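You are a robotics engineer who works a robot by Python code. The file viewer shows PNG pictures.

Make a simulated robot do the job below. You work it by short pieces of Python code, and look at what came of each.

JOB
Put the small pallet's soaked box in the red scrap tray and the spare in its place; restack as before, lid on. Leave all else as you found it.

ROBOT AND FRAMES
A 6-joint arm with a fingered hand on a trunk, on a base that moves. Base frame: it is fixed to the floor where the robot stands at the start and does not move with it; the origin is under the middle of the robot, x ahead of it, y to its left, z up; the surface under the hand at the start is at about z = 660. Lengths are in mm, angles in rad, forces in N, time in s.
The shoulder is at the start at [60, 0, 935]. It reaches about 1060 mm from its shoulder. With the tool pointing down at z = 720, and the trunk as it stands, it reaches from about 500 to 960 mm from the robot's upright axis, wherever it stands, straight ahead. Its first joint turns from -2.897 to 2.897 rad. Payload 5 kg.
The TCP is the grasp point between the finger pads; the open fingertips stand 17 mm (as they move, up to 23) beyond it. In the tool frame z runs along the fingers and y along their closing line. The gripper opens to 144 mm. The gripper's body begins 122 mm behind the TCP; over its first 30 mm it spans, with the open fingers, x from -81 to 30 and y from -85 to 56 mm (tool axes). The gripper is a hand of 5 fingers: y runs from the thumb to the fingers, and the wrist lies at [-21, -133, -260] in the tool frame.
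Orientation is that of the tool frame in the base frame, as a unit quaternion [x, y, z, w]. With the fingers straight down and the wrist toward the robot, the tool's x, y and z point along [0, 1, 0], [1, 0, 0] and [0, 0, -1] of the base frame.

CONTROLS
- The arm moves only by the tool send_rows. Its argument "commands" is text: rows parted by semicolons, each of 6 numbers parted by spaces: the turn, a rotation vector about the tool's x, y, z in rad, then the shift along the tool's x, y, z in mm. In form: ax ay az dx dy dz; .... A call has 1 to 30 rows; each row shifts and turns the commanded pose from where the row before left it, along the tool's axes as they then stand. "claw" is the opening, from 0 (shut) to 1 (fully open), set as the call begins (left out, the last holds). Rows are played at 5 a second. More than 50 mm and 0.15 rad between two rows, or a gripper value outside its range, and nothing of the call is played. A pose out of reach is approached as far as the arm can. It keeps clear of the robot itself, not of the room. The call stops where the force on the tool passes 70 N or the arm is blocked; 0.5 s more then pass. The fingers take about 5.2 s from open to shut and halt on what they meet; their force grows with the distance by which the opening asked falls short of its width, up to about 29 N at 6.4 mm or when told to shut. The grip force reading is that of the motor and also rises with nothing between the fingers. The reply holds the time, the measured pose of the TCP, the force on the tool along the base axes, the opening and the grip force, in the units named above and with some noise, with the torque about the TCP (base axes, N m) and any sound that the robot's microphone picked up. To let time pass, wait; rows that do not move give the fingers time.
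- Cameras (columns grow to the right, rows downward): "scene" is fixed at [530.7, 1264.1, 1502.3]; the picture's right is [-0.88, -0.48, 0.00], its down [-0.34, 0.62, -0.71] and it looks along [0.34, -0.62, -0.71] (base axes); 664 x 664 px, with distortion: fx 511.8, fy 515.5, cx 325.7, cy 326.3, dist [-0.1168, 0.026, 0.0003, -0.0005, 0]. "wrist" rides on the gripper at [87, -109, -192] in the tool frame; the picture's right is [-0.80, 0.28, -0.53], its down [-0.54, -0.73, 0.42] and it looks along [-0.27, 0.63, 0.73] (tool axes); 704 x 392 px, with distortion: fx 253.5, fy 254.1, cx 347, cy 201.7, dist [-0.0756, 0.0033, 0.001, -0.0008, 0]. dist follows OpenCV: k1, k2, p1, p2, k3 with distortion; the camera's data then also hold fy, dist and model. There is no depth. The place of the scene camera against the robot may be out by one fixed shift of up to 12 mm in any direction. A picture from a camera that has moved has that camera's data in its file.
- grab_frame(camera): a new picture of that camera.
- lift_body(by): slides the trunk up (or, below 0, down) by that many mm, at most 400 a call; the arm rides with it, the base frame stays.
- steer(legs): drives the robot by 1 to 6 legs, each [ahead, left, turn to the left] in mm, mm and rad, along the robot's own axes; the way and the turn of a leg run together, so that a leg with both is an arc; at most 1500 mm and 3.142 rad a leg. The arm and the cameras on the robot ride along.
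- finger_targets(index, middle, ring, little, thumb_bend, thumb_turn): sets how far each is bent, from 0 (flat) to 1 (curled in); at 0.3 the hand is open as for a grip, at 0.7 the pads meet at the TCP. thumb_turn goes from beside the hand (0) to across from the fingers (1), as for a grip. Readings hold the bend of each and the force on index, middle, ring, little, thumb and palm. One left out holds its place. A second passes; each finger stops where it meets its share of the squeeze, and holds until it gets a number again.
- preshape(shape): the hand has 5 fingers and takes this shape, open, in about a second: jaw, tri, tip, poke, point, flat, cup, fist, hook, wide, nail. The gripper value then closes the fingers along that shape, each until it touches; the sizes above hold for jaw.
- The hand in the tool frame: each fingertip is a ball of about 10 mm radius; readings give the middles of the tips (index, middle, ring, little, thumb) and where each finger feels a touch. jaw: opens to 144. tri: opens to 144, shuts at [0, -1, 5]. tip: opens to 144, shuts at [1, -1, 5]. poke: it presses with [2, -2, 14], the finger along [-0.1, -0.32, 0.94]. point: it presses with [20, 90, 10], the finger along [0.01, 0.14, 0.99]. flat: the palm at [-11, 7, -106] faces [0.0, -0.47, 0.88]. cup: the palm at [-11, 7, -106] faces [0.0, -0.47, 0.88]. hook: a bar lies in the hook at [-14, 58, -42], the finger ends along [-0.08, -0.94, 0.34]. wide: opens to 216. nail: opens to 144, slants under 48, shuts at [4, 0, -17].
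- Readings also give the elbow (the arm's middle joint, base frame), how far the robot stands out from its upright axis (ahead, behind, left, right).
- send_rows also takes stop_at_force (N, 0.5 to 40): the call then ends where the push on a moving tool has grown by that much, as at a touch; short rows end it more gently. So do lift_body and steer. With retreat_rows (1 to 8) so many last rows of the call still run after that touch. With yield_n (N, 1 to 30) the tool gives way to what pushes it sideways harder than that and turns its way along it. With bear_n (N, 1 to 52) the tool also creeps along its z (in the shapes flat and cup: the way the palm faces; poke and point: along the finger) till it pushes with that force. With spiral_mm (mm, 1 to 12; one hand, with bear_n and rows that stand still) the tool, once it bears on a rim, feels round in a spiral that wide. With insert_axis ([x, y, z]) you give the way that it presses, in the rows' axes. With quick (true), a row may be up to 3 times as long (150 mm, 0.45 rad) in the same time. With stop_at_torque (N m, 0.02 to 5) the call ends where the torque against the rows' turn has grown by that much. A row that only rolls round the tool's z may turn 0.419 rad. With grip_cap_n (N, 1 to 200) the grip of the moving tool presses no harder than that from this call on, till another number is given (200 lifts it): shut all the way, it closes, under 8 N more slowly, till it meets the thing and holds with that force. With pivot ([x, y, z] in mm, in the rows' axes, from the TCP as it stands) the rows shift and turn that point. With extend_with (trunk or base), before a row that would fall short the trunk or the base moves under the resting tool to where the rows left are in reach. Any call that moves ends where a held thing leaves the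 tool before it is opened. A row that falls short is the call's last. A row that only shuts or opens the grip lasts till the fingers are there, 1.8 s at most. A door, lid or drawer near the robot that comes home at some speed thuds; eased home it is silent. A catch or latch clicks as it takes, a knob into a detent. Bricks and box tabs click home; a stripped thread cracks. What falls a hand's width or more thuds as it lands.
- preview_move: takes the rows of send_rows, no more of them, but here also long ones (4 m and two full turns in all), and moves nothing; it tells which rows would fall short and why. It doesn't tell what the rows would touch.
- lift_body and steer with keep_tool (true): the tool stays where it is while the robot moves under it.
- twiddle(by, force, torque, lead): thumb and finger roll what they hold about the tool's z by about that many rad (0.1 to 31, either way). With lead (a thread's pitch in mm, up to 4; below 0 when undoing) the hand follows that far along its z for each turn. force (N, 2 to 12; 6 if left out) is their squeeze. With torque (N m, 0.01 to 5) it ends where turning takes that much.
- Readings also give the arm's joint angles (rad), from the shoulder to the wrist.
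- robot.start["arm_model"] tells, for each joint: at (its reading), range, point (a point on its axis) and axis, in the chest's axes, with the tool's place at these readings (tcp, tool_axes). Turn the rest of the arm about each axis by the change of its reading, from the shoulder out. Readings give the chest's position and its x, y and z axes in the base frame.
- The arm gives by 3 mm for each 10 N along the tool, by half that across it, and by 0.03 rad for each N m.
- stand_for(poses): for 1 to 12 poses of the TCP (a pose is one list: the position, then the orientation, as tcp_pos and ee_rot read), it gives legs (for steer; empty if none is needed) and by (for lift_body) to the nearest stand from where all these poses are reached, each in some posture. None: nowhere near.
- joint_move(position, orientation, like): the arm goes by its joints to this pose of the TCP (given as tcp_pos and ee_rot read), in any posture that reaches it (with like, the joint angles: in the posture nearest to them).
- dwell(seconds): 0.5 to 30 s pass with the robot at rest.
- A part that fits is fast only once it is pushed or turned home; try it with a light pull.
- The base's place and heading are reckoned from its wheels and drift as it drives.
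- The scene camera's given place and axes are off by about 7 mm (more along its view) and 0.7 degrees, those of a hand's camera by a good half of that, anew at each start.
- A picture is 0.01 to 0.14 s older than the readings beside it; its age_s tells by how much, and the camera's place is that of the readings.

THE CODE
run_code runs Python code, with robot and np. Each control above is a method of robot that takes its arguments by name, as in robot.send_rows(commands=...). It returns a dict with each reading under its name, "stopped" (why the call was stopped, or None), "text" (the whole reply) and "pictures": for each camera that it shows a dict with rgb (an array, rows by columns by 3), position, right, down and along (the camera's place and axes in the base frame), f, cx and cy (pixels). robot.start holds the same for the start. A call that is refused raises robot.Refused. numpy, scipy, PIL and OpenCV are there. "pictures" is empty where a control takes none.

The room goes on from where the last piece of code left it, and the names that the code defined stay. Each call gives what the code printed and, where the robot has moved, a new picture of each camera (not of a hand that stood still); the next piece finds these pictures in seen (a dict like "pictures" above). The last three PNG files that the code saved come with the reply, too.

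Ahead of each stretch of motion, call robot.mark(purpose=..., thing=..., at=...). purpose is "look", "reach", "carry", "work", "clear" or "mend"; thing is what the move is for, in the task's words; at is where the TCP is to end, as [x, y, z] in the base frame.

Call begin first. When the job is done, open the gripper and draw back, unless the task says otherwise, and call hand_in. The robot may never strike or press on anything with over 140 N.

Request:
begin()

```text
The code runs in /workdir/runs/start0.
time_s: 0.0
tcp_pos: [538.8, -2.3, 842.4]
ee_rot: [0.707, 0.707, 0.0, 0.0]
force: [0.2, -1.1, -0.2]
moment: [0.0, 0.03, 0.01]
finger_gap: 143.7
grip_force: 0.1
shape: jaw
bend: [0.3, 0.3, 0.3, 0.3, 0.3, 0.97]
finger forces: [0.0, 0.0, 0.0, 0.0, 0.0, 0.1]
fingertips: [[8.8, 81.1, 5.4], [-15.7, 81.7, 6.0], [-38.9, 83.0, 0.1], [-60.9, 80.0, -25.8], [-0.4, -83.4, 3.2]]
joint angles: [0.068, -0.171, 0.0, 2.307, 0.01, 0.419, -0.271]
elbow: [37.9, 1.3, 1289.8]
trunk travel left (down, up): [-344.0, 246.0]
robot x, y, heading: [-1.3, 1.6, -0.002]
stands out: [646.0, 319.0, 319.0, 319.0]
chest position: [0.2, -0.1, 935.7]
chest axes: [[1.0, 0.0, -0.0005], [0.0, 1.0, -0.0004], [0.0005, 0.0004, 1.0]]
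at 0 s; pictures: scene, wrist
```

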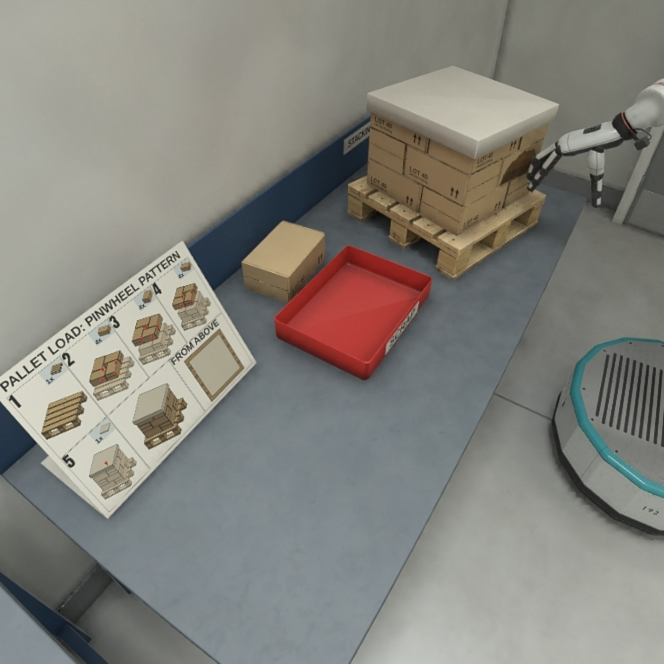

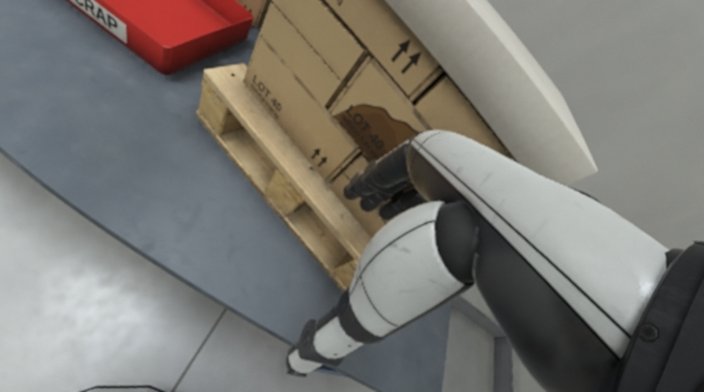

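```python
from PIL import Image
import cv2, os
S=robot.start
print({k:v for k,v in S.items() if k not in('pictures','text')})
for c,p in S['pictures'].items():
    print(c,{k:v for k,v in p.items() if k!='rgb'})
sc=S['pictures']['scene']; wr=S['pictures']['wrist']
def crop(p,x0,y0,x1,y1,s,name):
    im=Image.fromarray(p['rgb'] if isinstance(p,dict) else p).crop((x0,y0,x1,y1)).resize((int((x1-x0)*s),int((y1-y0)*s)),Image.BICUBIC); im.save(name)
crop(sc,330,50,590,290,4,'a.png')
crop(sc,0,230,270,530,4,'b.png')
crop(sc,230,200,450,390,4,'c.png')
```

```text
{'stopped': None, 'time_s': 0.0, 'tcp_pos': [538.8, -2.3, 842.4], 'ee_rot': [0.707, 0.707, 0.0, 0.0], 'force': [0.2, -1.1, -0.2], 'moment': [0.0, 0.03, 0.01], 'finger_gap': 143.7, 'grip_force': 0.1, 'shape': 'jaw', 'bend': [0.3, 0.3, 0.3, 0.3, 0.3, 0.97], 'finger forces': [0.0, 0.0, 0.0, 0.0, 0.0, 0.1], 'fingertips': [[8.8, 81.1, 5.4], [-15.7, 81.7, 6.0], [-38.9, 83.0, 0.1], [-60.9, 80.0, -25.8], [-0.4, -83.4, 3.2]], 'joint angles': [0.068, -0.171, 0.0, 2.307, 0.01, 0.419, -0.271], 'elbow': [37.9, 1.3, 1289.8], 'trunk travel left (down, up)': [-344.0, 246.0], 'robot x, y, heading': [-1.3, 1.6, -0.002], 'stands out': [646.0, 319.0, 319.0, 319.0], 'chest position': [0.2, -0.1, 935.7], 'chest axes': [[1.0, 0.0, -0.0005], [0.0, 1.0, -0.0004], [0.0005, 0.0004, 1.0]], 'arm_model': {'at': [0.06894, -0.17104, 0.0, 2.3075, 0.011, 0.41958, -0.27053], 'range': [[-2.86234, 2.86234], [-1.46608, 2.05949], [0.0, 0.0], [0.03491, 2.56563], [-2.86234, 2.86234], [-2.86234, 2.86234], [-3.00197, 3.00197]], 'point': [[59.6, -0.3, -171.4], [59.5, -0.3, 0.3], [41.5, 0.9, 104.8], [37.8, 1.0, 355.5], [169.3, -8.0, 318.2], [404.3, -24.2, 168.8], [446.5, -24.2, 112.9]], 'axis': [[0.0005, 0.0004, -1.0], [0.0688, 0.9976, 0.0004], [0.0, 0.0, 0.0], [0.0688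, 0.9976, 0.0004], [0.8424, -0.0579, -0.5357], [0.486, 0.8345, -0.2596], [0.6022, 0.0003, -0.7983]], 'slides': [False, False, False, False, False, False, False], 'tcp': [537.8, -2.8, -91.4], 'tool_axes': [[0.0001, 1.0, 0.0005], [1.0, -0.0001, 0.0005], [0.0005, 0.0005, -1.0]]}}
scene {'position': array([ 530.7, 1264.1, 1502.3]), 'right': array([-0.8785, -0.4777,  0.    ]), 'down': array([-0.3387,  0.6229, -0.7052]), 'along': array([ 0.3369, -0.6195, -0.709 ]), 'f': 511.8, 'cx': 325.7, 'cy': 326.3, 'fy': 515.5, 'dist': array([-0.1168,  0.026 ,  0.0003, -0.0005,  0.    ]), 'model': 'radial', 'age_s': 0.057}
wrist {'position': array([ 429.9,   85.4, 1035.2]), 'right': array([ 0.2853, -0.7959,  0.534 ]), 'down': array([-0.7248, -0.5437, -0.4231]), 'along': array([ 0.6271, -0.2663, -0.732 ]), 'f': 253.5, 'cx': 347.0, 'cy': 201.7, 'fy': 254.1, 'dist': array([-0.0756,  0.0033,  0.001 , -0.0008,  0.    ]), 'model': 'radial', 'age_s': 0.046}
at 0 s; pictures: a.png, b.png, c.png
```

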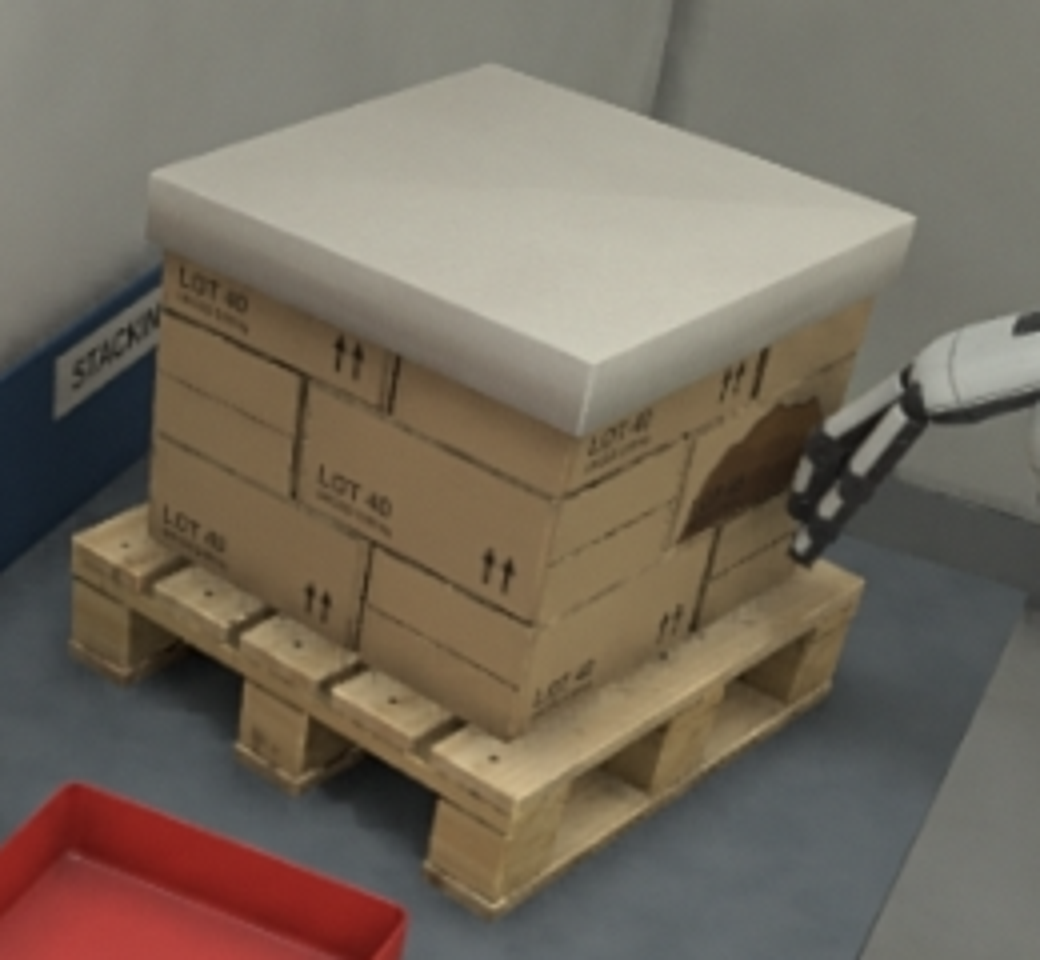

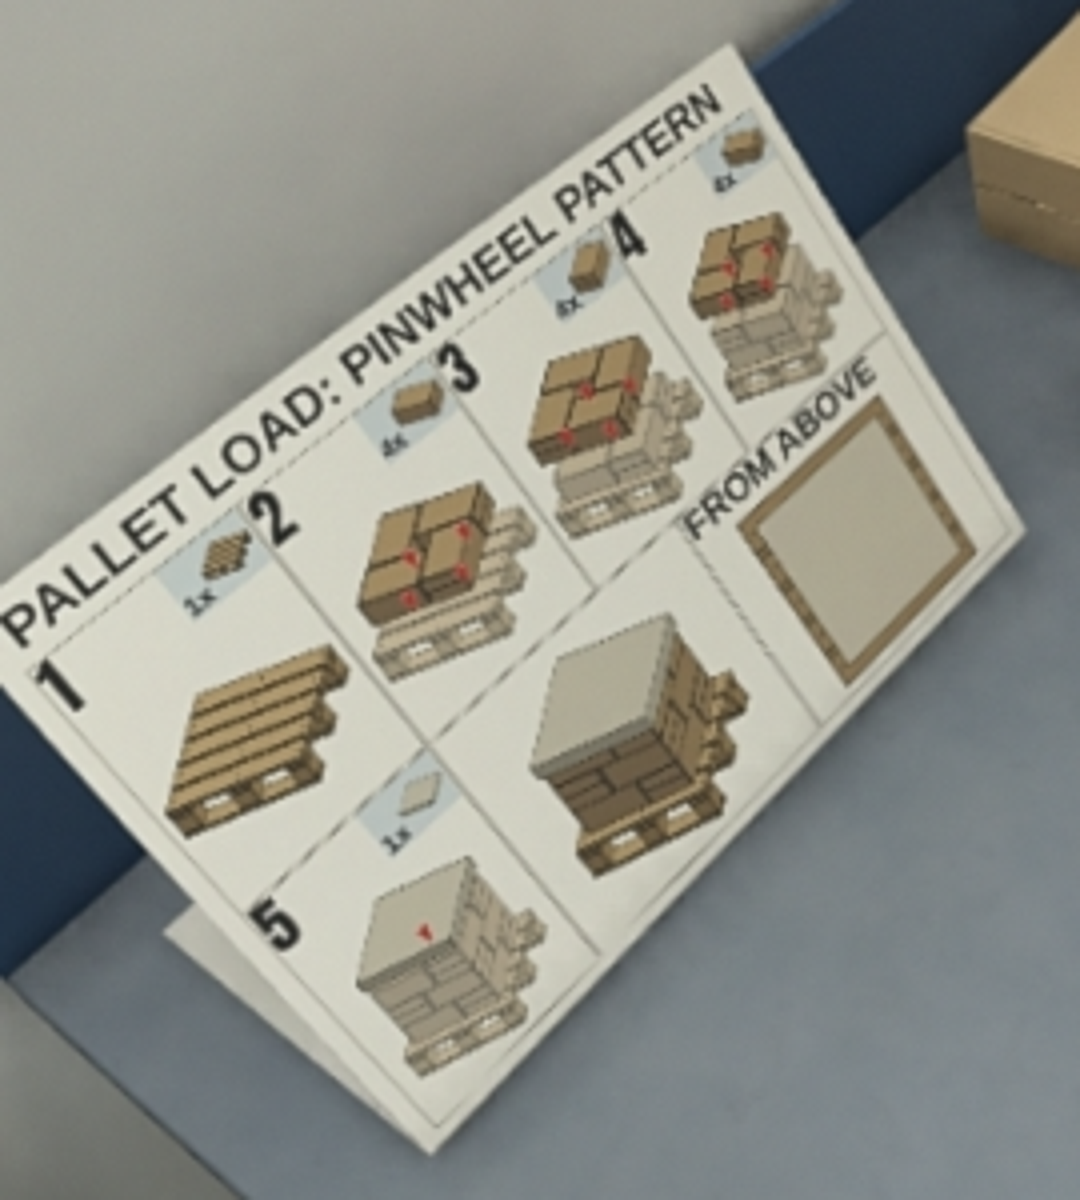

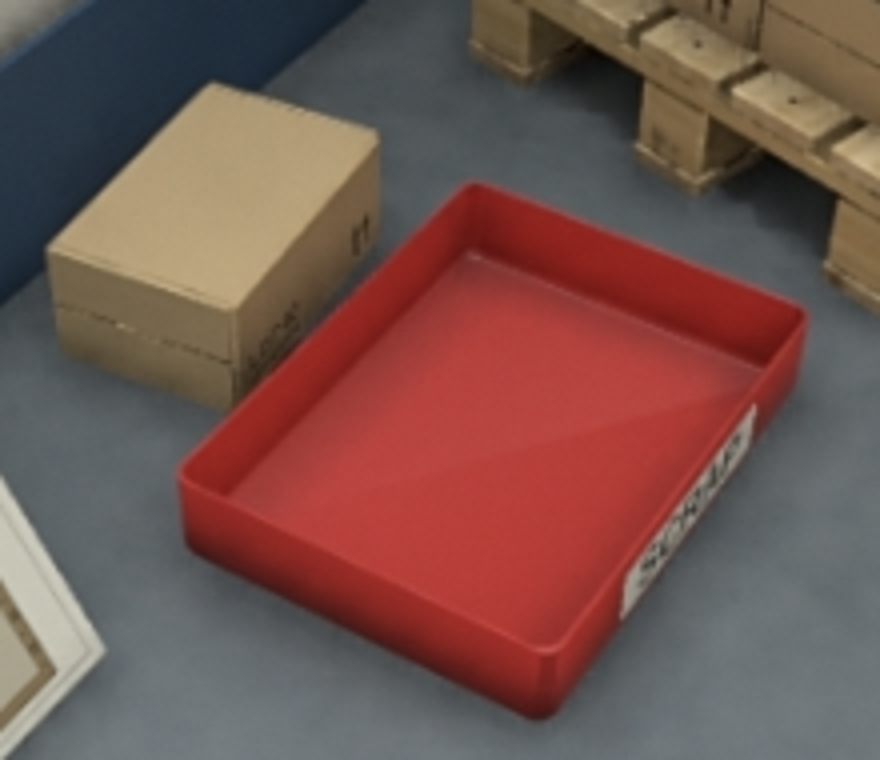

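```python
from scipy.spatial.transform import Rotation as Rot
from scipy.optimize import least_squares
np.set_printoptions(precision=1,suppress=True,linewidth=150)
def Kof(p): return np.array([[p['f'],0,p['cx']],[0,p['fy'],p['cy']],[0,0,1.]])
def Rof(p): return np.array([p['right'],p['down'],p['along']],float)
def ray(p,u,v):
    n=cv2.undistortPointsIter(np.array([[[u,v]]],float),Kof(p),np.array(p['dist'],float),None,None,(3,100,1e-9))[0,0]
    d=Rof(p).T@np.array([n[0],n[1],1.]); return d/np.linalg.norm(d)
def proj(p,X):
    X=np.atleast_2d(np.array(X,float)); c=(X-p['position'])@Rof(p).T
    return cv2.projectPoints(c,np.zeros(3),np.zeros(3),Kof(p),np.array(p['dist'],float))[0][:,0]
def onz(p,u,v,z):
    d=ray(p,u,v); o=np.array(p['position']); return o+d*(z-o[2])/d[2]
def tri(obs):
    A=np.zeros((3,3));b=np.zeros(3)
    for p,u,v in obs:
        d=ray(p,u,v);M=np.eye(3)-np.outer(d,d);A+=M;b+=M@p['position']
    X=np.linalg.solve(A,b)
    return X,[np.linalg.norm(np.cross(X-p['position'],ray(p,u,v))) for p,u,v in obs]
def avg(cam,n=6):
    ps=[robot.grab_frame(camera=cam)['pictures'][cam] for i in range(n)]
    p=dict(ps[-1]); p['rgb']=np.mean([q['rgb'].astype(float) for q in ps],0).round().astype(np.uint8)
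    for k in('position','right','down','along'): p[k]=np.mean([q[k] for q in ps],0)
    return p
sc0=avg('scene',8); wr0=avg('wrist',8)
crop(sc0,330,50,590,290,5,'a.png')
crop(wr0,130,0,430,300,4,'b.png')
crop(wr0,350,0,650,220,4,'c.png')
```

```text
at 0 s; pictures: a.png, b.png, c.png
```

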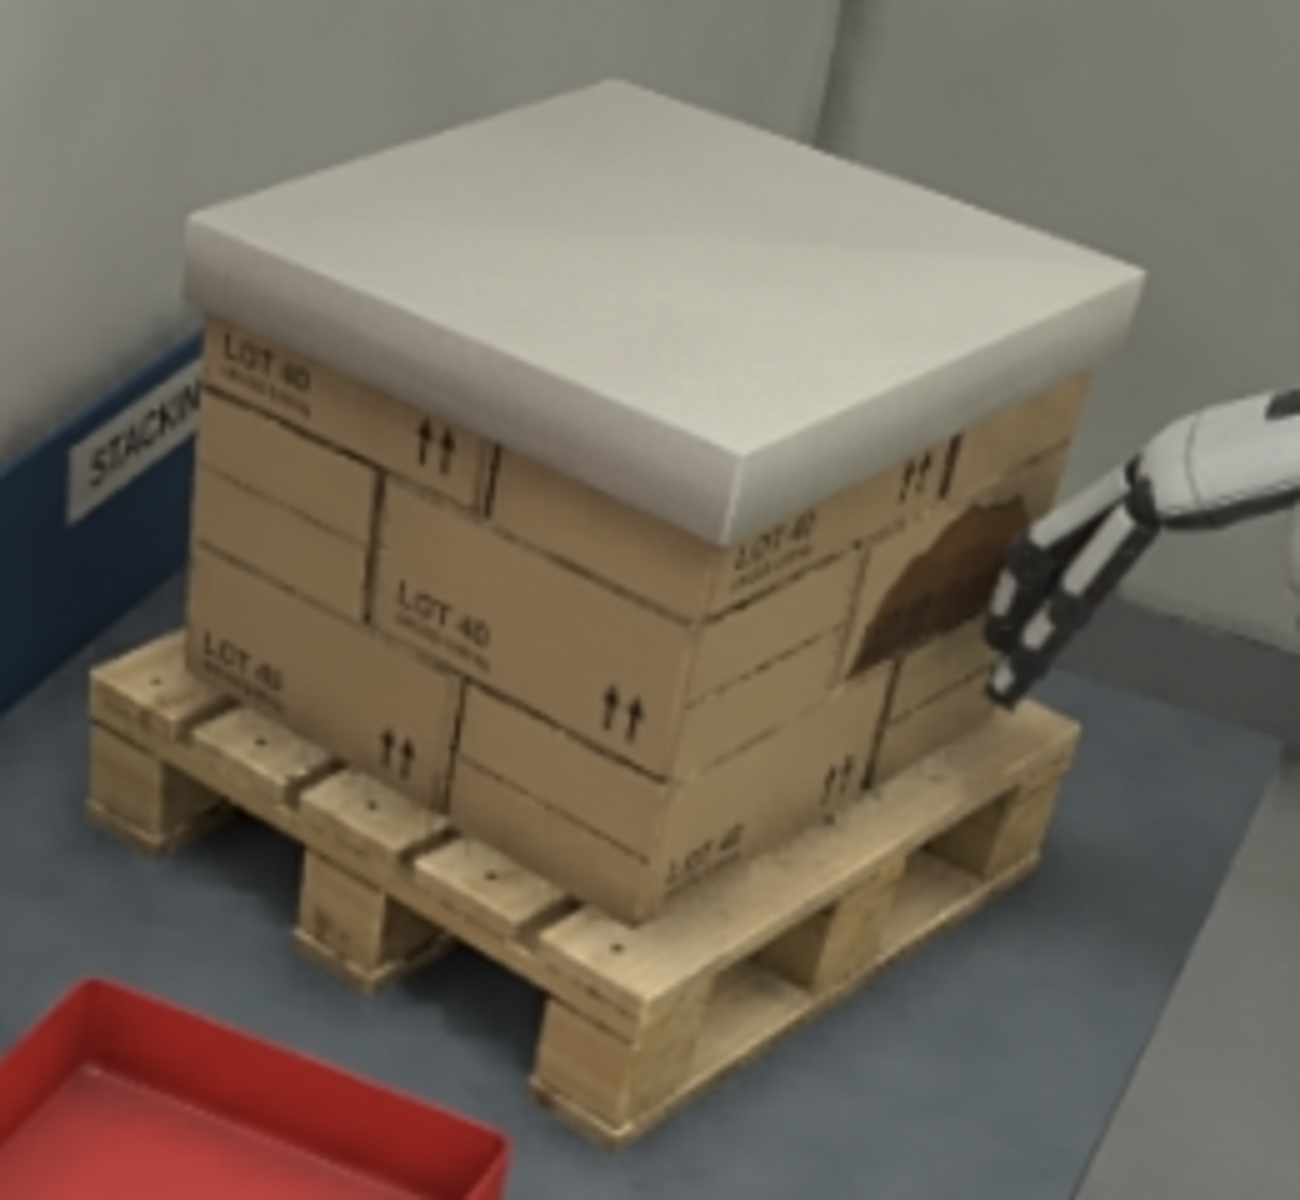

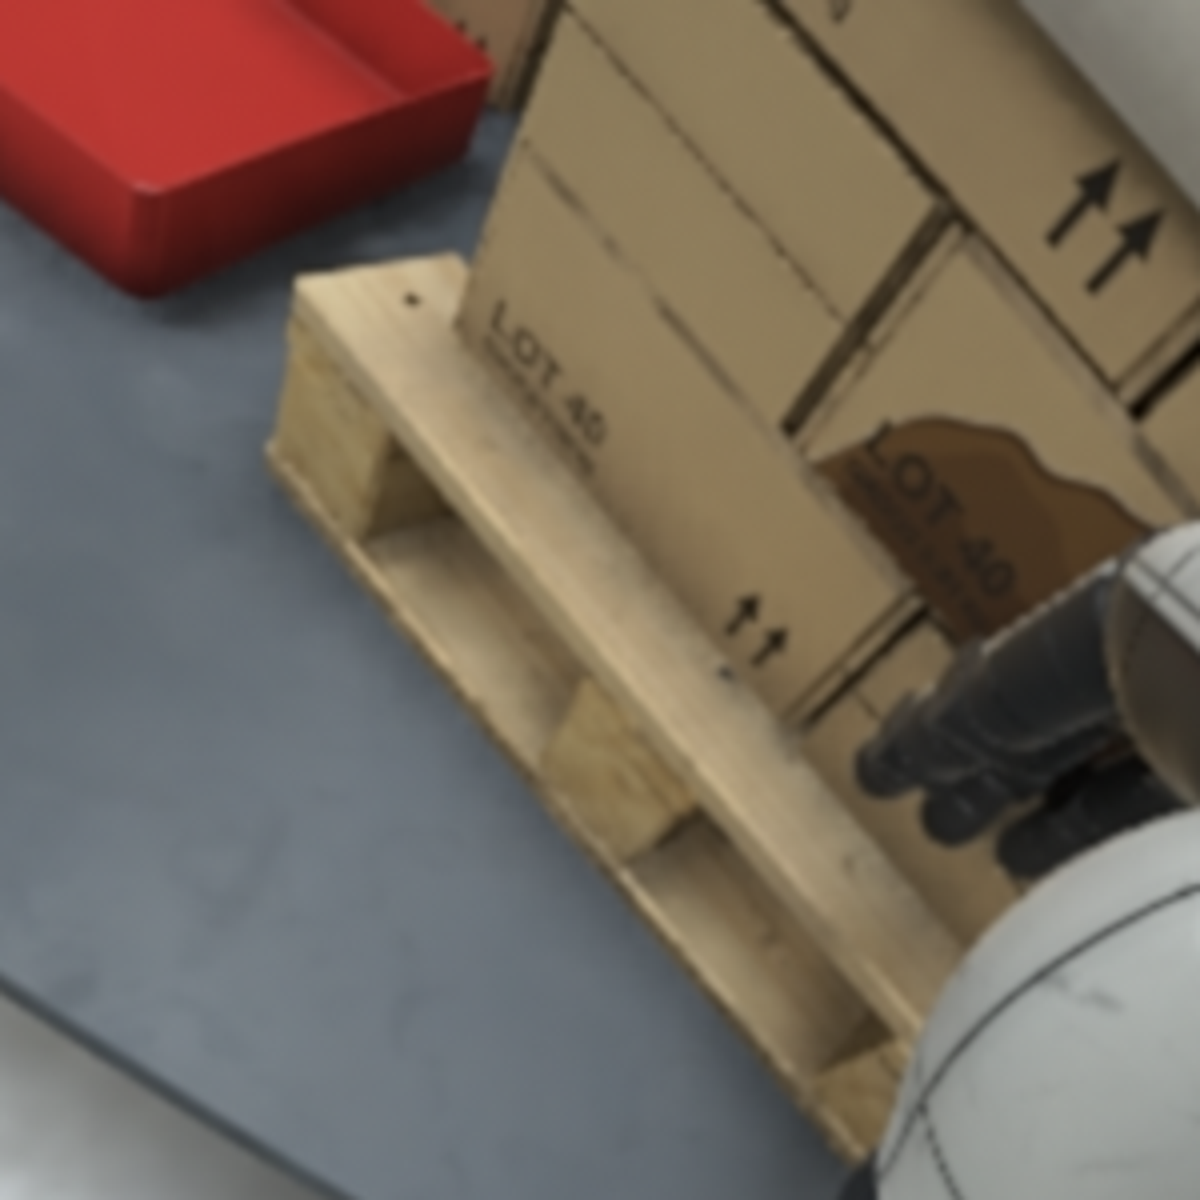

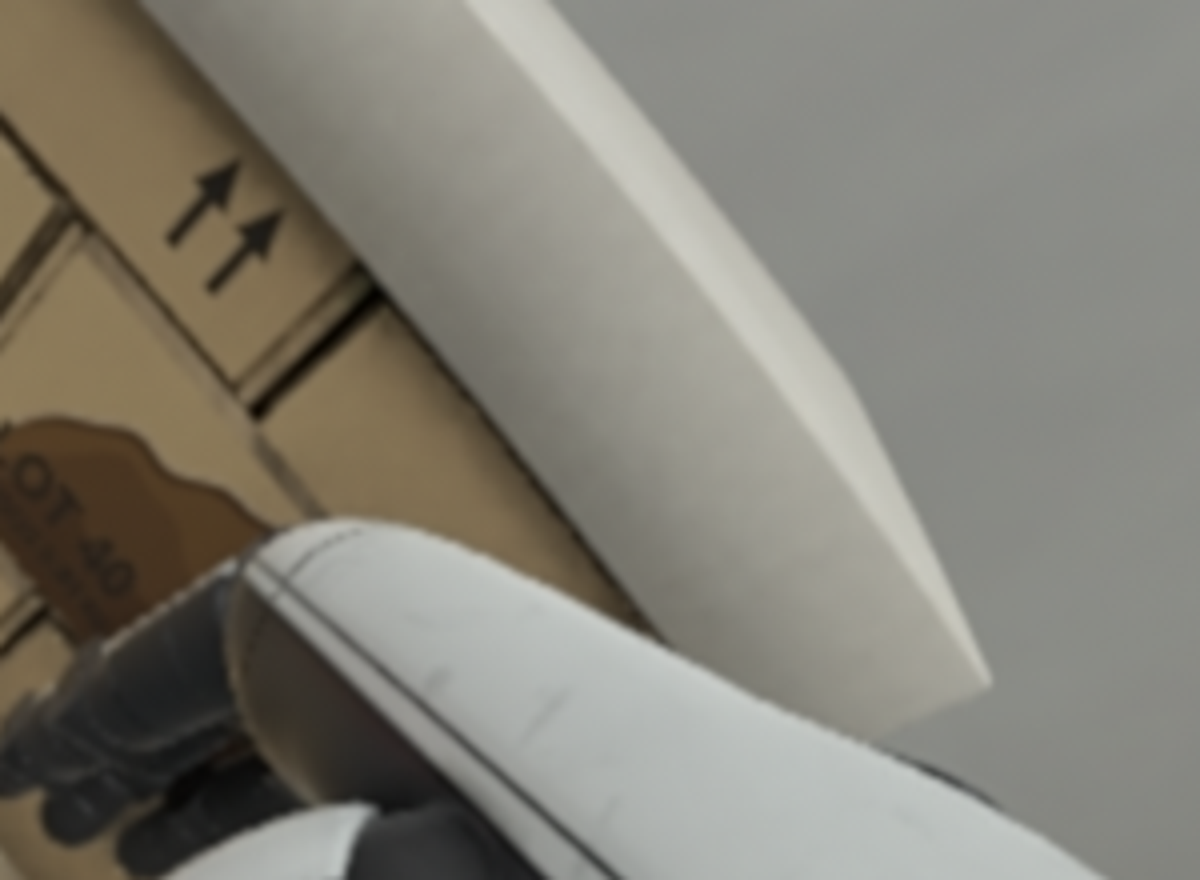

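```python
def A(X,Y): return (sc0,330+X/5-.5,50+Y/5-.5)
def B(X,Y): return (wr0,130+X/4-.5,0+Y/4-.5)
def C(X,Y): return (wr0,350+X/4-.5,0+Y/4-.5)
def D(X,Y): return (sc0,230+X/4-.5,200+Y/4-.5)
pairs={'pal top FL':(A(645,1000),B(297,280)),'pal bot FL':(A(620,1147),B(268,462)),'nail':(A(616,947),B(412,299)),
'stack FL bot':(A(645,922),B(457,328)),'L1/2 FL':(A(672,783),B(524,143)),'nail mid':(A(829,821),B(727,674)),
'lid FR top':(A(1146,271),C(992,683)),'gap L3 bot':(A(945,498),B(1138,415)),'gap L2 top':(A(862,546),B(950,208)),'gap L1 top':(A(897,661),B(922,603)),'gap L1 bot':(A(868,790),B(802,728)),
'tray FR':(D(806,312),B(143,192)),'tray BR':(D(472,182),B(492,70))}
for k,v in pairs.items():
    X,e=tri(v); print(k,X,np.array(e))
for z in (655,660,665):
  print(z,[onz(*A(*q),z) for q in [(620,1147),(1040,865),(86,812)]])
print('table',[onz(sc0,u,v,660) for u,v in [(586,197),(352,660),(5,477),(220,660),(200,298),(340,186)]])
```

```text
pal top FL [716.9 250.  768.6] [6. 6.]
pal bot FL [713.7 248.4 678.8] [5.4 5.4]
nail [741.6 220.7 771.3] [6.8 6.8]
stack FL bot [734.9 200.3 777. ] [5.7 5.7]
L1/2 FL [736.2 198.8 853.2] [6.6 6.6]
nail mid [678.6  54.3 770.8] [6.4 6.4]
lid FR top [ 618.2 -109.6 1022.9] [5.6 5.6]
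gap L3 bot [669.3  19.3 939.5] [6. 6.]
gap L2 top [694.1  83.5 936.2] [5.2 5.2]
gap L1 top [670.4  24.3 853. ] [5.3 5.3]
gap L1 bot [668.   24.1 778.7] [4.3 4.3]
tray FR [749.5 335.1 730.2] [6.9 6.9]
tray BR [978.8 319.  729.1] [8.5 8.5]
655 [array([724.3, 214. , 655. ]), array([ 581.5, -166.6,  655. ]), array([1108.7,   68.4,  655. ])]
660 [array([723.1, 220.2, 660. ]), array([ 581.2, -158.2,  660. ]), array([1105.3,   75.4,  660. ])]
665 [array([722. , 226.4, 665. ]), array([ 580.9, -149.7,  665. ]), array([1101.9,   82.5,  665. ])]
table [array([ 467.4, -395.9,  660. ]), array([ 572.4, 1106.9,  660. ]), array([1270.5, 1163.4,  660. ]), array([ 740.7, 1200.4,  660. ]), array([1251. ,  590.5,  660. ]), array([1192.9,  -50.1,  660. ])]
at 0 s; pictures: none, as the robot has not moved
```

```python
from PIL import ImageDraw
def Rt(r): return Rot.from_quat(r['ee_rot']).as_matrix()
def tips(r): return np.array(r['tcp_pos'])+np.array(r['fingertips'])@Rt(r).T
def over(p,x0,y0,x1,y1,s,name,pts=(),segs=(),balls=(),gain=1):
    a=p['rgb']
    if gain!=1: a=(255*(a/255.)**(1/gain)).astype(np.uint8)
    im=Image.fromarray(a).crop((x0,y0,x1,y1)).resize((int((x1-x0)*s),int((y1-y0)*s)),Image.BICUBIC); d=ImageDraw.Draw(im)
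    f=lambda X:(proj(p,X)+.5-[x0,y0])*s
    for X in pts:
        u,v=f(X)[0]; d.ellipse([u-2,v-2,u+2,v+2],outline=(0,255,0))
    for X in balls:
        u,v=f(X)[0]; r=10*p['f']/np.dot(X-p['position'],p['along'])*s; d.ellipse([u-r,v-r,u+r,v+r],outline=(255,0,0))
    for a,b in segs:
        P=np.linspace(a,b,12); c=(P-p['position'])@Rof(p).T
        P=P[(c[:,2]>20)&(np.hypot(c[:,0],c[:,1])<2.2*c[:,2])]
        if len(P)>1: d.line([tuple(q) for q in f(P)],fill=(0,255,255))
    im.save(name)
T=tips(S); print(T)
over(sc0,510,70,664,220,7,'a.png',balls=T,gain=1.4)
over(wr0,260,130,480,392,4,'b.png',balls=T,gain=1.4)
over(sc0,500,300,664,560,4,'c.png',segs=[([319*np.cos(a),319*np.sin(a),z],[319*np.cos(a+.1),319*np.sin(a+.1),z]) for a in np.arange(-2,2,.1) for z in(0,300)])
```

```text
[[619.9   6.5 837. ]
 [620.5 -18.  836.4]
 [621.8 -41.2 842.3]
 [618.8 -63.2 868.2]
 [455.4  -2.7 839.2]]
at 0 s; pictures: a.png, b.png, c.png
```

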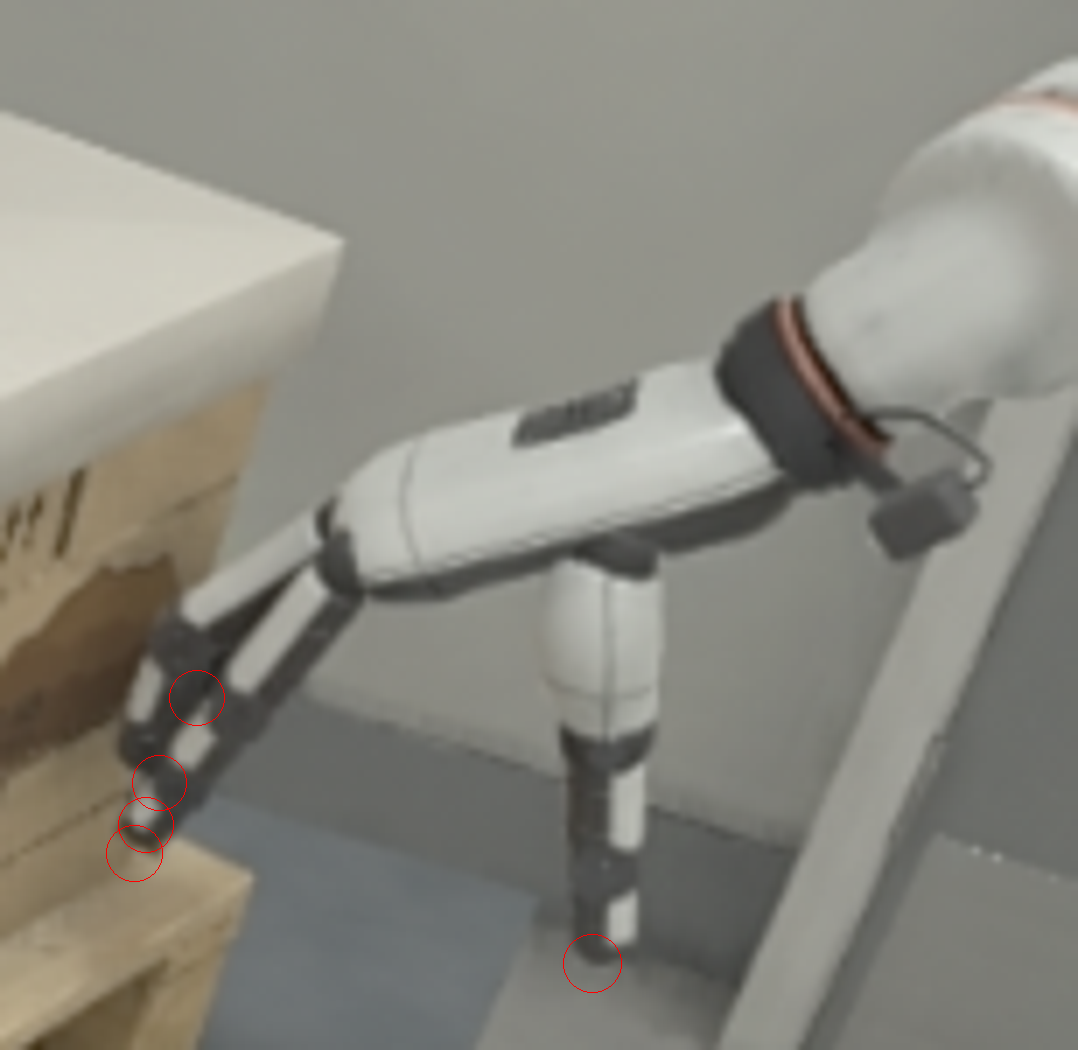

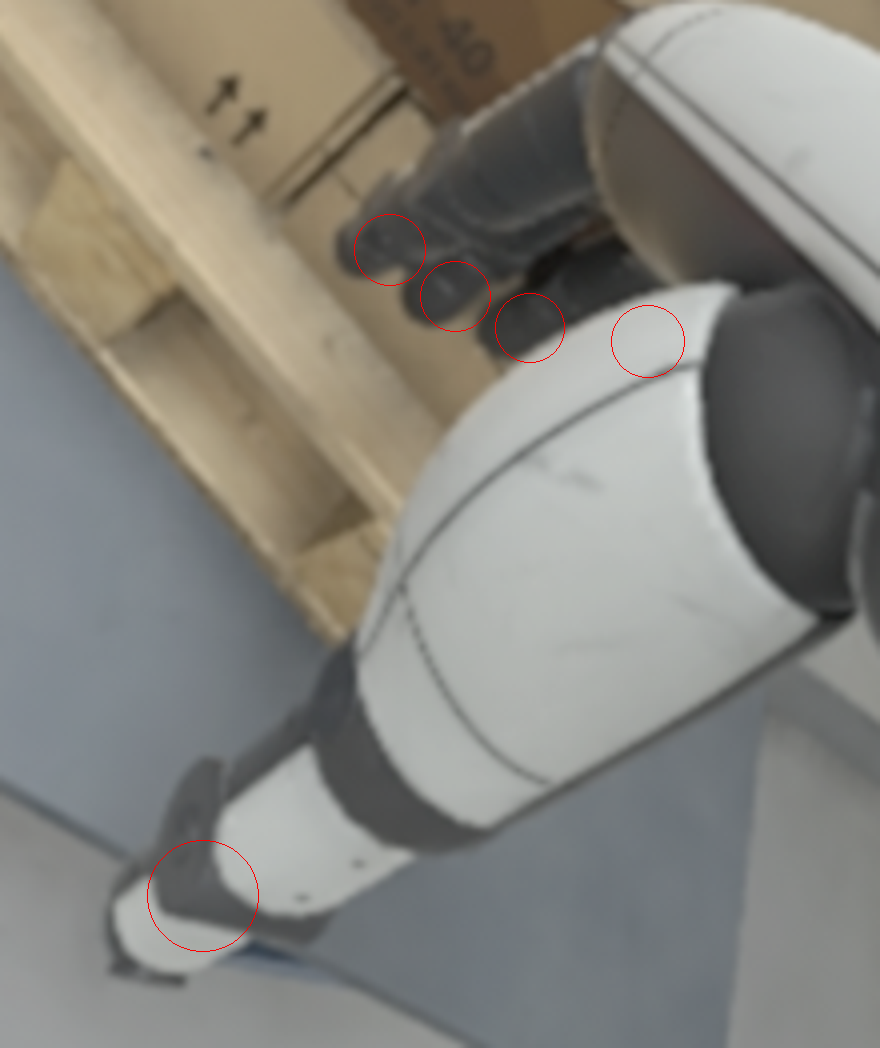

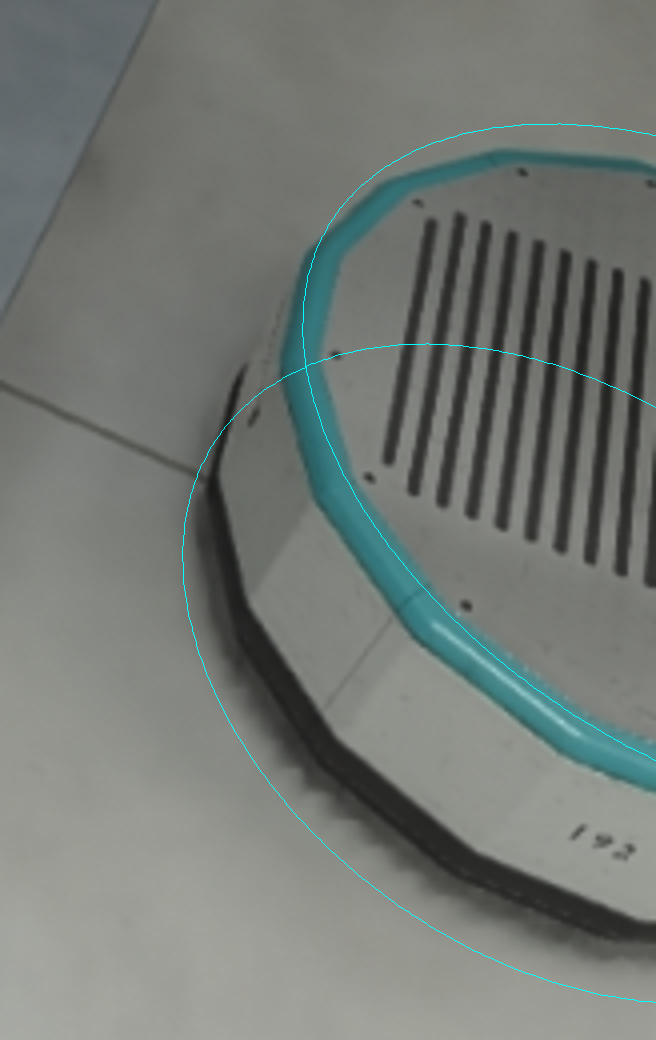

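```python
def corr(p,x):
    q=dict(p); R=Rof(p); U,_,Vt=np.linalg.svd(R); R=U@Vt
    q['position']=np.array(p['position'])+R.T@x[:3]
    R2=Rot.from_rotvec(x[3:6]).as_matrix()@R
    q['right'],q['down'],q['along']=R2; return q
names=['cx','cy','th','zt','hp','Pa','Pb','Sh','H','Lh','zl','hs','g','lx','ly','lth','px','py']
x0=dict(cx=830,cy=0,th=-.35,zt=670,hp=95,Pa=195,Pb=195,Sh=157,H=82,Lh=168,zl=1022,hs=45,g=33,lx=0,ly=0,lth=0,px=0,py=0)
def W(m,a,b,z):
    c,s=np.cos(m['th']),np.sin(m['th']); return np.array([m['cx']+c*a-s*b,m['cy']+s*a+c*b,z])
def LW(m,a,b,z):
    c,s=np.cos(m['lth']),np.sin(m['lth']); return W(m,m['lx']+c*a-s*b,m['ly']+s*a+c*b,z)
zp=lambda m,k=0:m['zt']+m['hp']+k*m['H']
pal=lambda sa,sb,top:(lambda m:W(m,m['px']+sa*m['Pa'],m['py']+sb*m['Pb'],m['zt']+top*m['hp']))
stk=lambda sa,sb,k:(lambda m:W(m,sa*m['Sh'],sb*m['Sh'],zp(m,k)))
lid=lambda sa,sb,low:(lambda m:LW(m,sa*m['Lh'],sb*m['Lh'],m['zl']-low*m['hs']))
gf=lambda s,k:(lambda m:W(m,-m['Sh'],s*m['g'],zp(m,k)))
gl=lambda s,k:(lambda m:W(m,s*m['g'],m['Sh'],zp(m,k)))
OBS=[(pal(-1,1,1),A(645,1000)),(pal(-1,1,1),B(297,280)),(pal(-1,1,0),A(620,1149)),(pal(-1,1,0),B(267,464)),(pal(-1,-1,1),A(1081,723)),(pal(-1,-1,0),A(1039,868)),(pal(1,1,1),A(90,671)),(pal(1,1,0),A(86,815)),
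(stk(-1,1,0),A(645,925)),(stk(-1,1,0),B(457,328)),(stk(-1,1,1),A(672,783)),(stk(-1,1,1),B(524,143)),(stk(-1,1,2),A(699,623)),(stk(1,1,0),A(187,672)),(stk(1,1,1),A(194,541)),(stk(1,1,2),A(202,387)),(stk(-1,-1,2),A(1073,441)),
(lid(-1,1,0),A(739,455)),(lid(-1,1,1),A(725,547)),(lid(1,1,0),A(187,219)),(lid(1,1,1),A(183,298)),(lid(1,-1,0),A(612,77)),(lid(-1,-1,0),A(1146,271)),(lid(-1,-1,1),A(1123,350)),(lid(-1,-1,0),C(992,683)),(lid(1,-1,0),C(845,372)),
(gf(-1,2),A(945,498)),(gf(-1,2),B(1132,410)),(gf(1,2),A(862,546)),(gf(1,2),B(950,208)),(gf(1,1),B(788,433)),(gf(-1,1),A(897,661)),(gf(-1,1),B(922,603)),(gf(-1,0),A(868,790)),(gf(-1,0),B(802,728)),
(gl(-1,2),A(487,519)),(gl(1,2),A(381,470)),(gl(1,1),A(367,626)),(gl(-1,1),A(464,677)),(gl(-1,0),A(443,815))]
def F(X,Y): return (sc0,510+X/7-.5,70+Y/7-.5)
def G(X,Y): return (wr0,260+X/4-.5,130+Y/4-.5)
FIX=[(T[0],F(147,826),.7),(T[4],F(602,938),.7),(T[0],G(370,245),1.5),(T[1],G(437,292),1.5),(T[2],G(512,328),1.5),(T[4],G(165,918),2.5)]
FREE=[pairs['nail'],pairs['nail mid']]
def cam(p,x): return corr(p,x[:6] if p['rgb'].shape[0]==664 else x[6:12])
def res(x):
    m=dict(zip(names,x[12:])); r=[]; cc={}
    def cm(p):
        if id(p) not in cc: cc[id(p)]=cam(p,x)
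        return cc[id(p)]
    for f,(p,u,v) in OBS: r+=list((proj(cm(p),f(m))[0]-[u,v])/(.5 if p is sc0 else .9))
    for X,(p,u,v),s in FIX: r+=list((proj(cm(p),X)[0]-[u,v])/s)
    for o in FREE: r+=list(np.array(tri([(cm(p),u,v) for p,u,v in o])[1])/.7)
    r+=list(x[:3]/8)+list(x[3:6]/.008)+list(x[6:9]/2.5)+list(x[9:12]/.005)+[m['lx']/3,m['ly']/3,m['lth']/.02,m['px']/3,m['py']/3,(m['zt']-660)/10]
    return np.array(r)
sol=least_squares(res,np.r_[np.zeros(12),[x0[n] for n in names]],x_scale='jac')
X=sol.x; M=dict(zip(names,X[12:])); sd=np.sqrt(np.diag(np.linalg.inv(sol.jac.T@sol.jac)))
print(X[:3],np.degrees(X[3:6]),X[6:9],np.degrees(X[9:12]),sol.cost)
for n,s in zip(names,sd[12:]): print(n,round(M[n],3),round(s,3))
print(sol.fun)
```

```text
[ 1.4  4.  -1.4] [0.3 0.2 0.1] [4.4 0.7 2.8] [-0.1 -0.2 -0.3] 65.04113244576381
cx 837.655 1.995
cy -7.383 1.476
th -0.356 0.004
zt 668.198 2.132
hp 96.122 1.169
Pa 198.717 1.275
Pb 197.222 1.452
Sh 160.747 0.881
H 83.459 0.539
Lh 170.573 0.947
zl 1018.523 1.265
hs 41.945 0.943
g 33.386 0.401
lx 1.315 1.042
ly -1.988 1.174
lth 0.001 0.003
px -0.501 0.916
py 2.309 1.181
[ 2.1 -1.8 -0.3 -1.1 -1.4  0.2 -0.3 -0.4  0.8  0.1 -0.8 -0.5  0.2 -0.7  0.   0.1 -2.8  1.5 -0.5  2.2 -1.6  0.1 -0.5 -2.5  0.6  0.6 -0.2  0.1  0.2
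 -2.3  0.3  0.2  0.1 -2.7  1.3 -0.2 -0.3 -1.  -0.7 -0.3 -0.7  0.8  0.5  1.2  0.1 -0.2  0.1  0.3 -0.3 -0.4  0.5  0.3 -2.6  1.9 -1.9  0.7 -0.2 -1.6
 -0.3  0.2 -0.1  1.2  1.1 -3.   2.4  0.3 -1.9  1.1 -1.1  2.2  0.1  1.   1.3  1.   0.3 -0.5  0.7 -0.3  1.2  1.5 -0.   0.5  0.6  0.2  0.2  0.5  0.2
  0.5  0.2 -0.3  1.2 -1.4  0.9  0.9  1.   1.   0.2  0.5 -0.2  0.6  0.4  0.3  1.7  0.3  1.1 -0.3 -0.6 -1.1  0.4 -0.7  0.  -0.2  0.8  0.8]
at 0 s; pictures: none, as the robot has not moved
```

```python
XS=X[:6].copy(); XW=X[6:12].copy()
s0=corr(sc0,XS); w0=corr(wr0,XW)
zt=M['zt']
def Dz(Xp,Yp,z): _,u,v=D(Xp,Yp); return onz(s0,u,v,z)
sp=np.array([Dz(*q,zt+83.5) for q in [(236,309),(380,130),(212,81),(46,248)]]); print('spare top',sp,np.linalg.norm(sp-np.roll(sp,1,0),axis=1),sp.mean(0))
print('spare bot',Dz(234,412,zt),Dz(62,353,zt))
tr=np.array([Dz(*q,zt+55) for q in [(552,660),(810,310),(472,178),(175,474)]]); print('tray',tr,np.linalg.norm(tr-np.roll(tr,1,0),axis=1),tr.mean(0))
print('tray bot',Dz(545,722,zt),Dz(185,548,zt))
print('table',np.array([onz(s0,u,v,zt) for u,v in [(586,197),(500,380),(352,660),(5,477),(220,660),(200,298),(340,186)]]))
print('table w',np.array([onz(w0,u,v,zt) for u,v in [(0,150),(130,243),(222,301)]]))
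print('card',np.array([onz(s0,u,v,zt) for u,v in [(256,362),(108,518),(41,463)]]))
def ortho(p,z,xr,yr,s=1):
    xs=np.arange(xr[1],xr[0],-1/s); ys=np.arange(yr[1],yr[0],-1/s)
    G_=np.stack(list(np.meshgrid(xs,ys,indexing='ij'))+[np.full((len(xs),len(ys)),z)],-1)
    uv=proj(p,G_.reshape(-1,3)).reshape(len(xs),len(ys),2).astype(np.float32)
    return cv2.remap(p['rgb'],uv[...,0],uv[...,1],cv2.INTER_CUBIC)
Image.fromarray(ortho(s0,zt,(300,1400),(-500,1300),.6)).save('a.png')
# label
def face(p,o,e1,e2,w,h,s):
    U,V=np.meshgrid(np.arange(0,w,1/s),np.arange(0,h,1/s)); P=o+U[...,None]*e1+V[...,None]*e2
    uv=proj(p,P.reshape(-1,3)).reshape(*U.shape,2).astype(np.float32)
    return cv2.remap(p['rgb'],uv[...,0],uv[...,1],cv2.INTER_CUBIC)
ea=np.array([np.cos(M['th']),np.sin(M['th']),0]); eb=np.array([-ea[1],ea[0],0]); ez=np.array([0,0,1.])
Image.fromarray(face(w0,W(M,-M['Sh'],200,1040),-eb,-ez,400,300,3)).save('b.png')
```

```text
spare top [[1032.9  523.7  751.7]
 [1045.1  332.1  751.7]
 [1167.4  336.4  751.7]
 [1160.8  530.   751.7]] [128.1 192.  122.3 193.7] [1101.6  430.6  751.7]
spare bot [1040.3  522.4  668.2] [1161.9  528.1  668.2]
tray [[ 772.9  648.9  723.2]
 [ 754.3  332.3  723.2]
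 [ 988.4  314.2  723.2]
 [1008.6  628.7  723.2]] [236.6 317.2 234.9 315.2] [881.  481.  723.2]
tray bot [775.4 644.7 668.2] [1005.7  630.3  668.2]
table [[ 471.2 -355.   668.2]
 [ 526.6  510.3  668.2]
 [ 568.1 1115.7  668.2]
 [1256.2 1174.5  668.2]
 [ 733.8 1208.7  668.2]
 [1237.2  611.4  668.2]
 [1180.5  -14.2  668.2]]
table w [[515.  374.  668.2]
 [503.5 184.9 668.2]
 [493.5  55.8 668.2]]
card [[1002.5  713.8  668.2]
 [1029.8 1130.2  668.2]
 [1219.  1118.1  668.2]]
at 0 s; pictures: a.png, b.png
```

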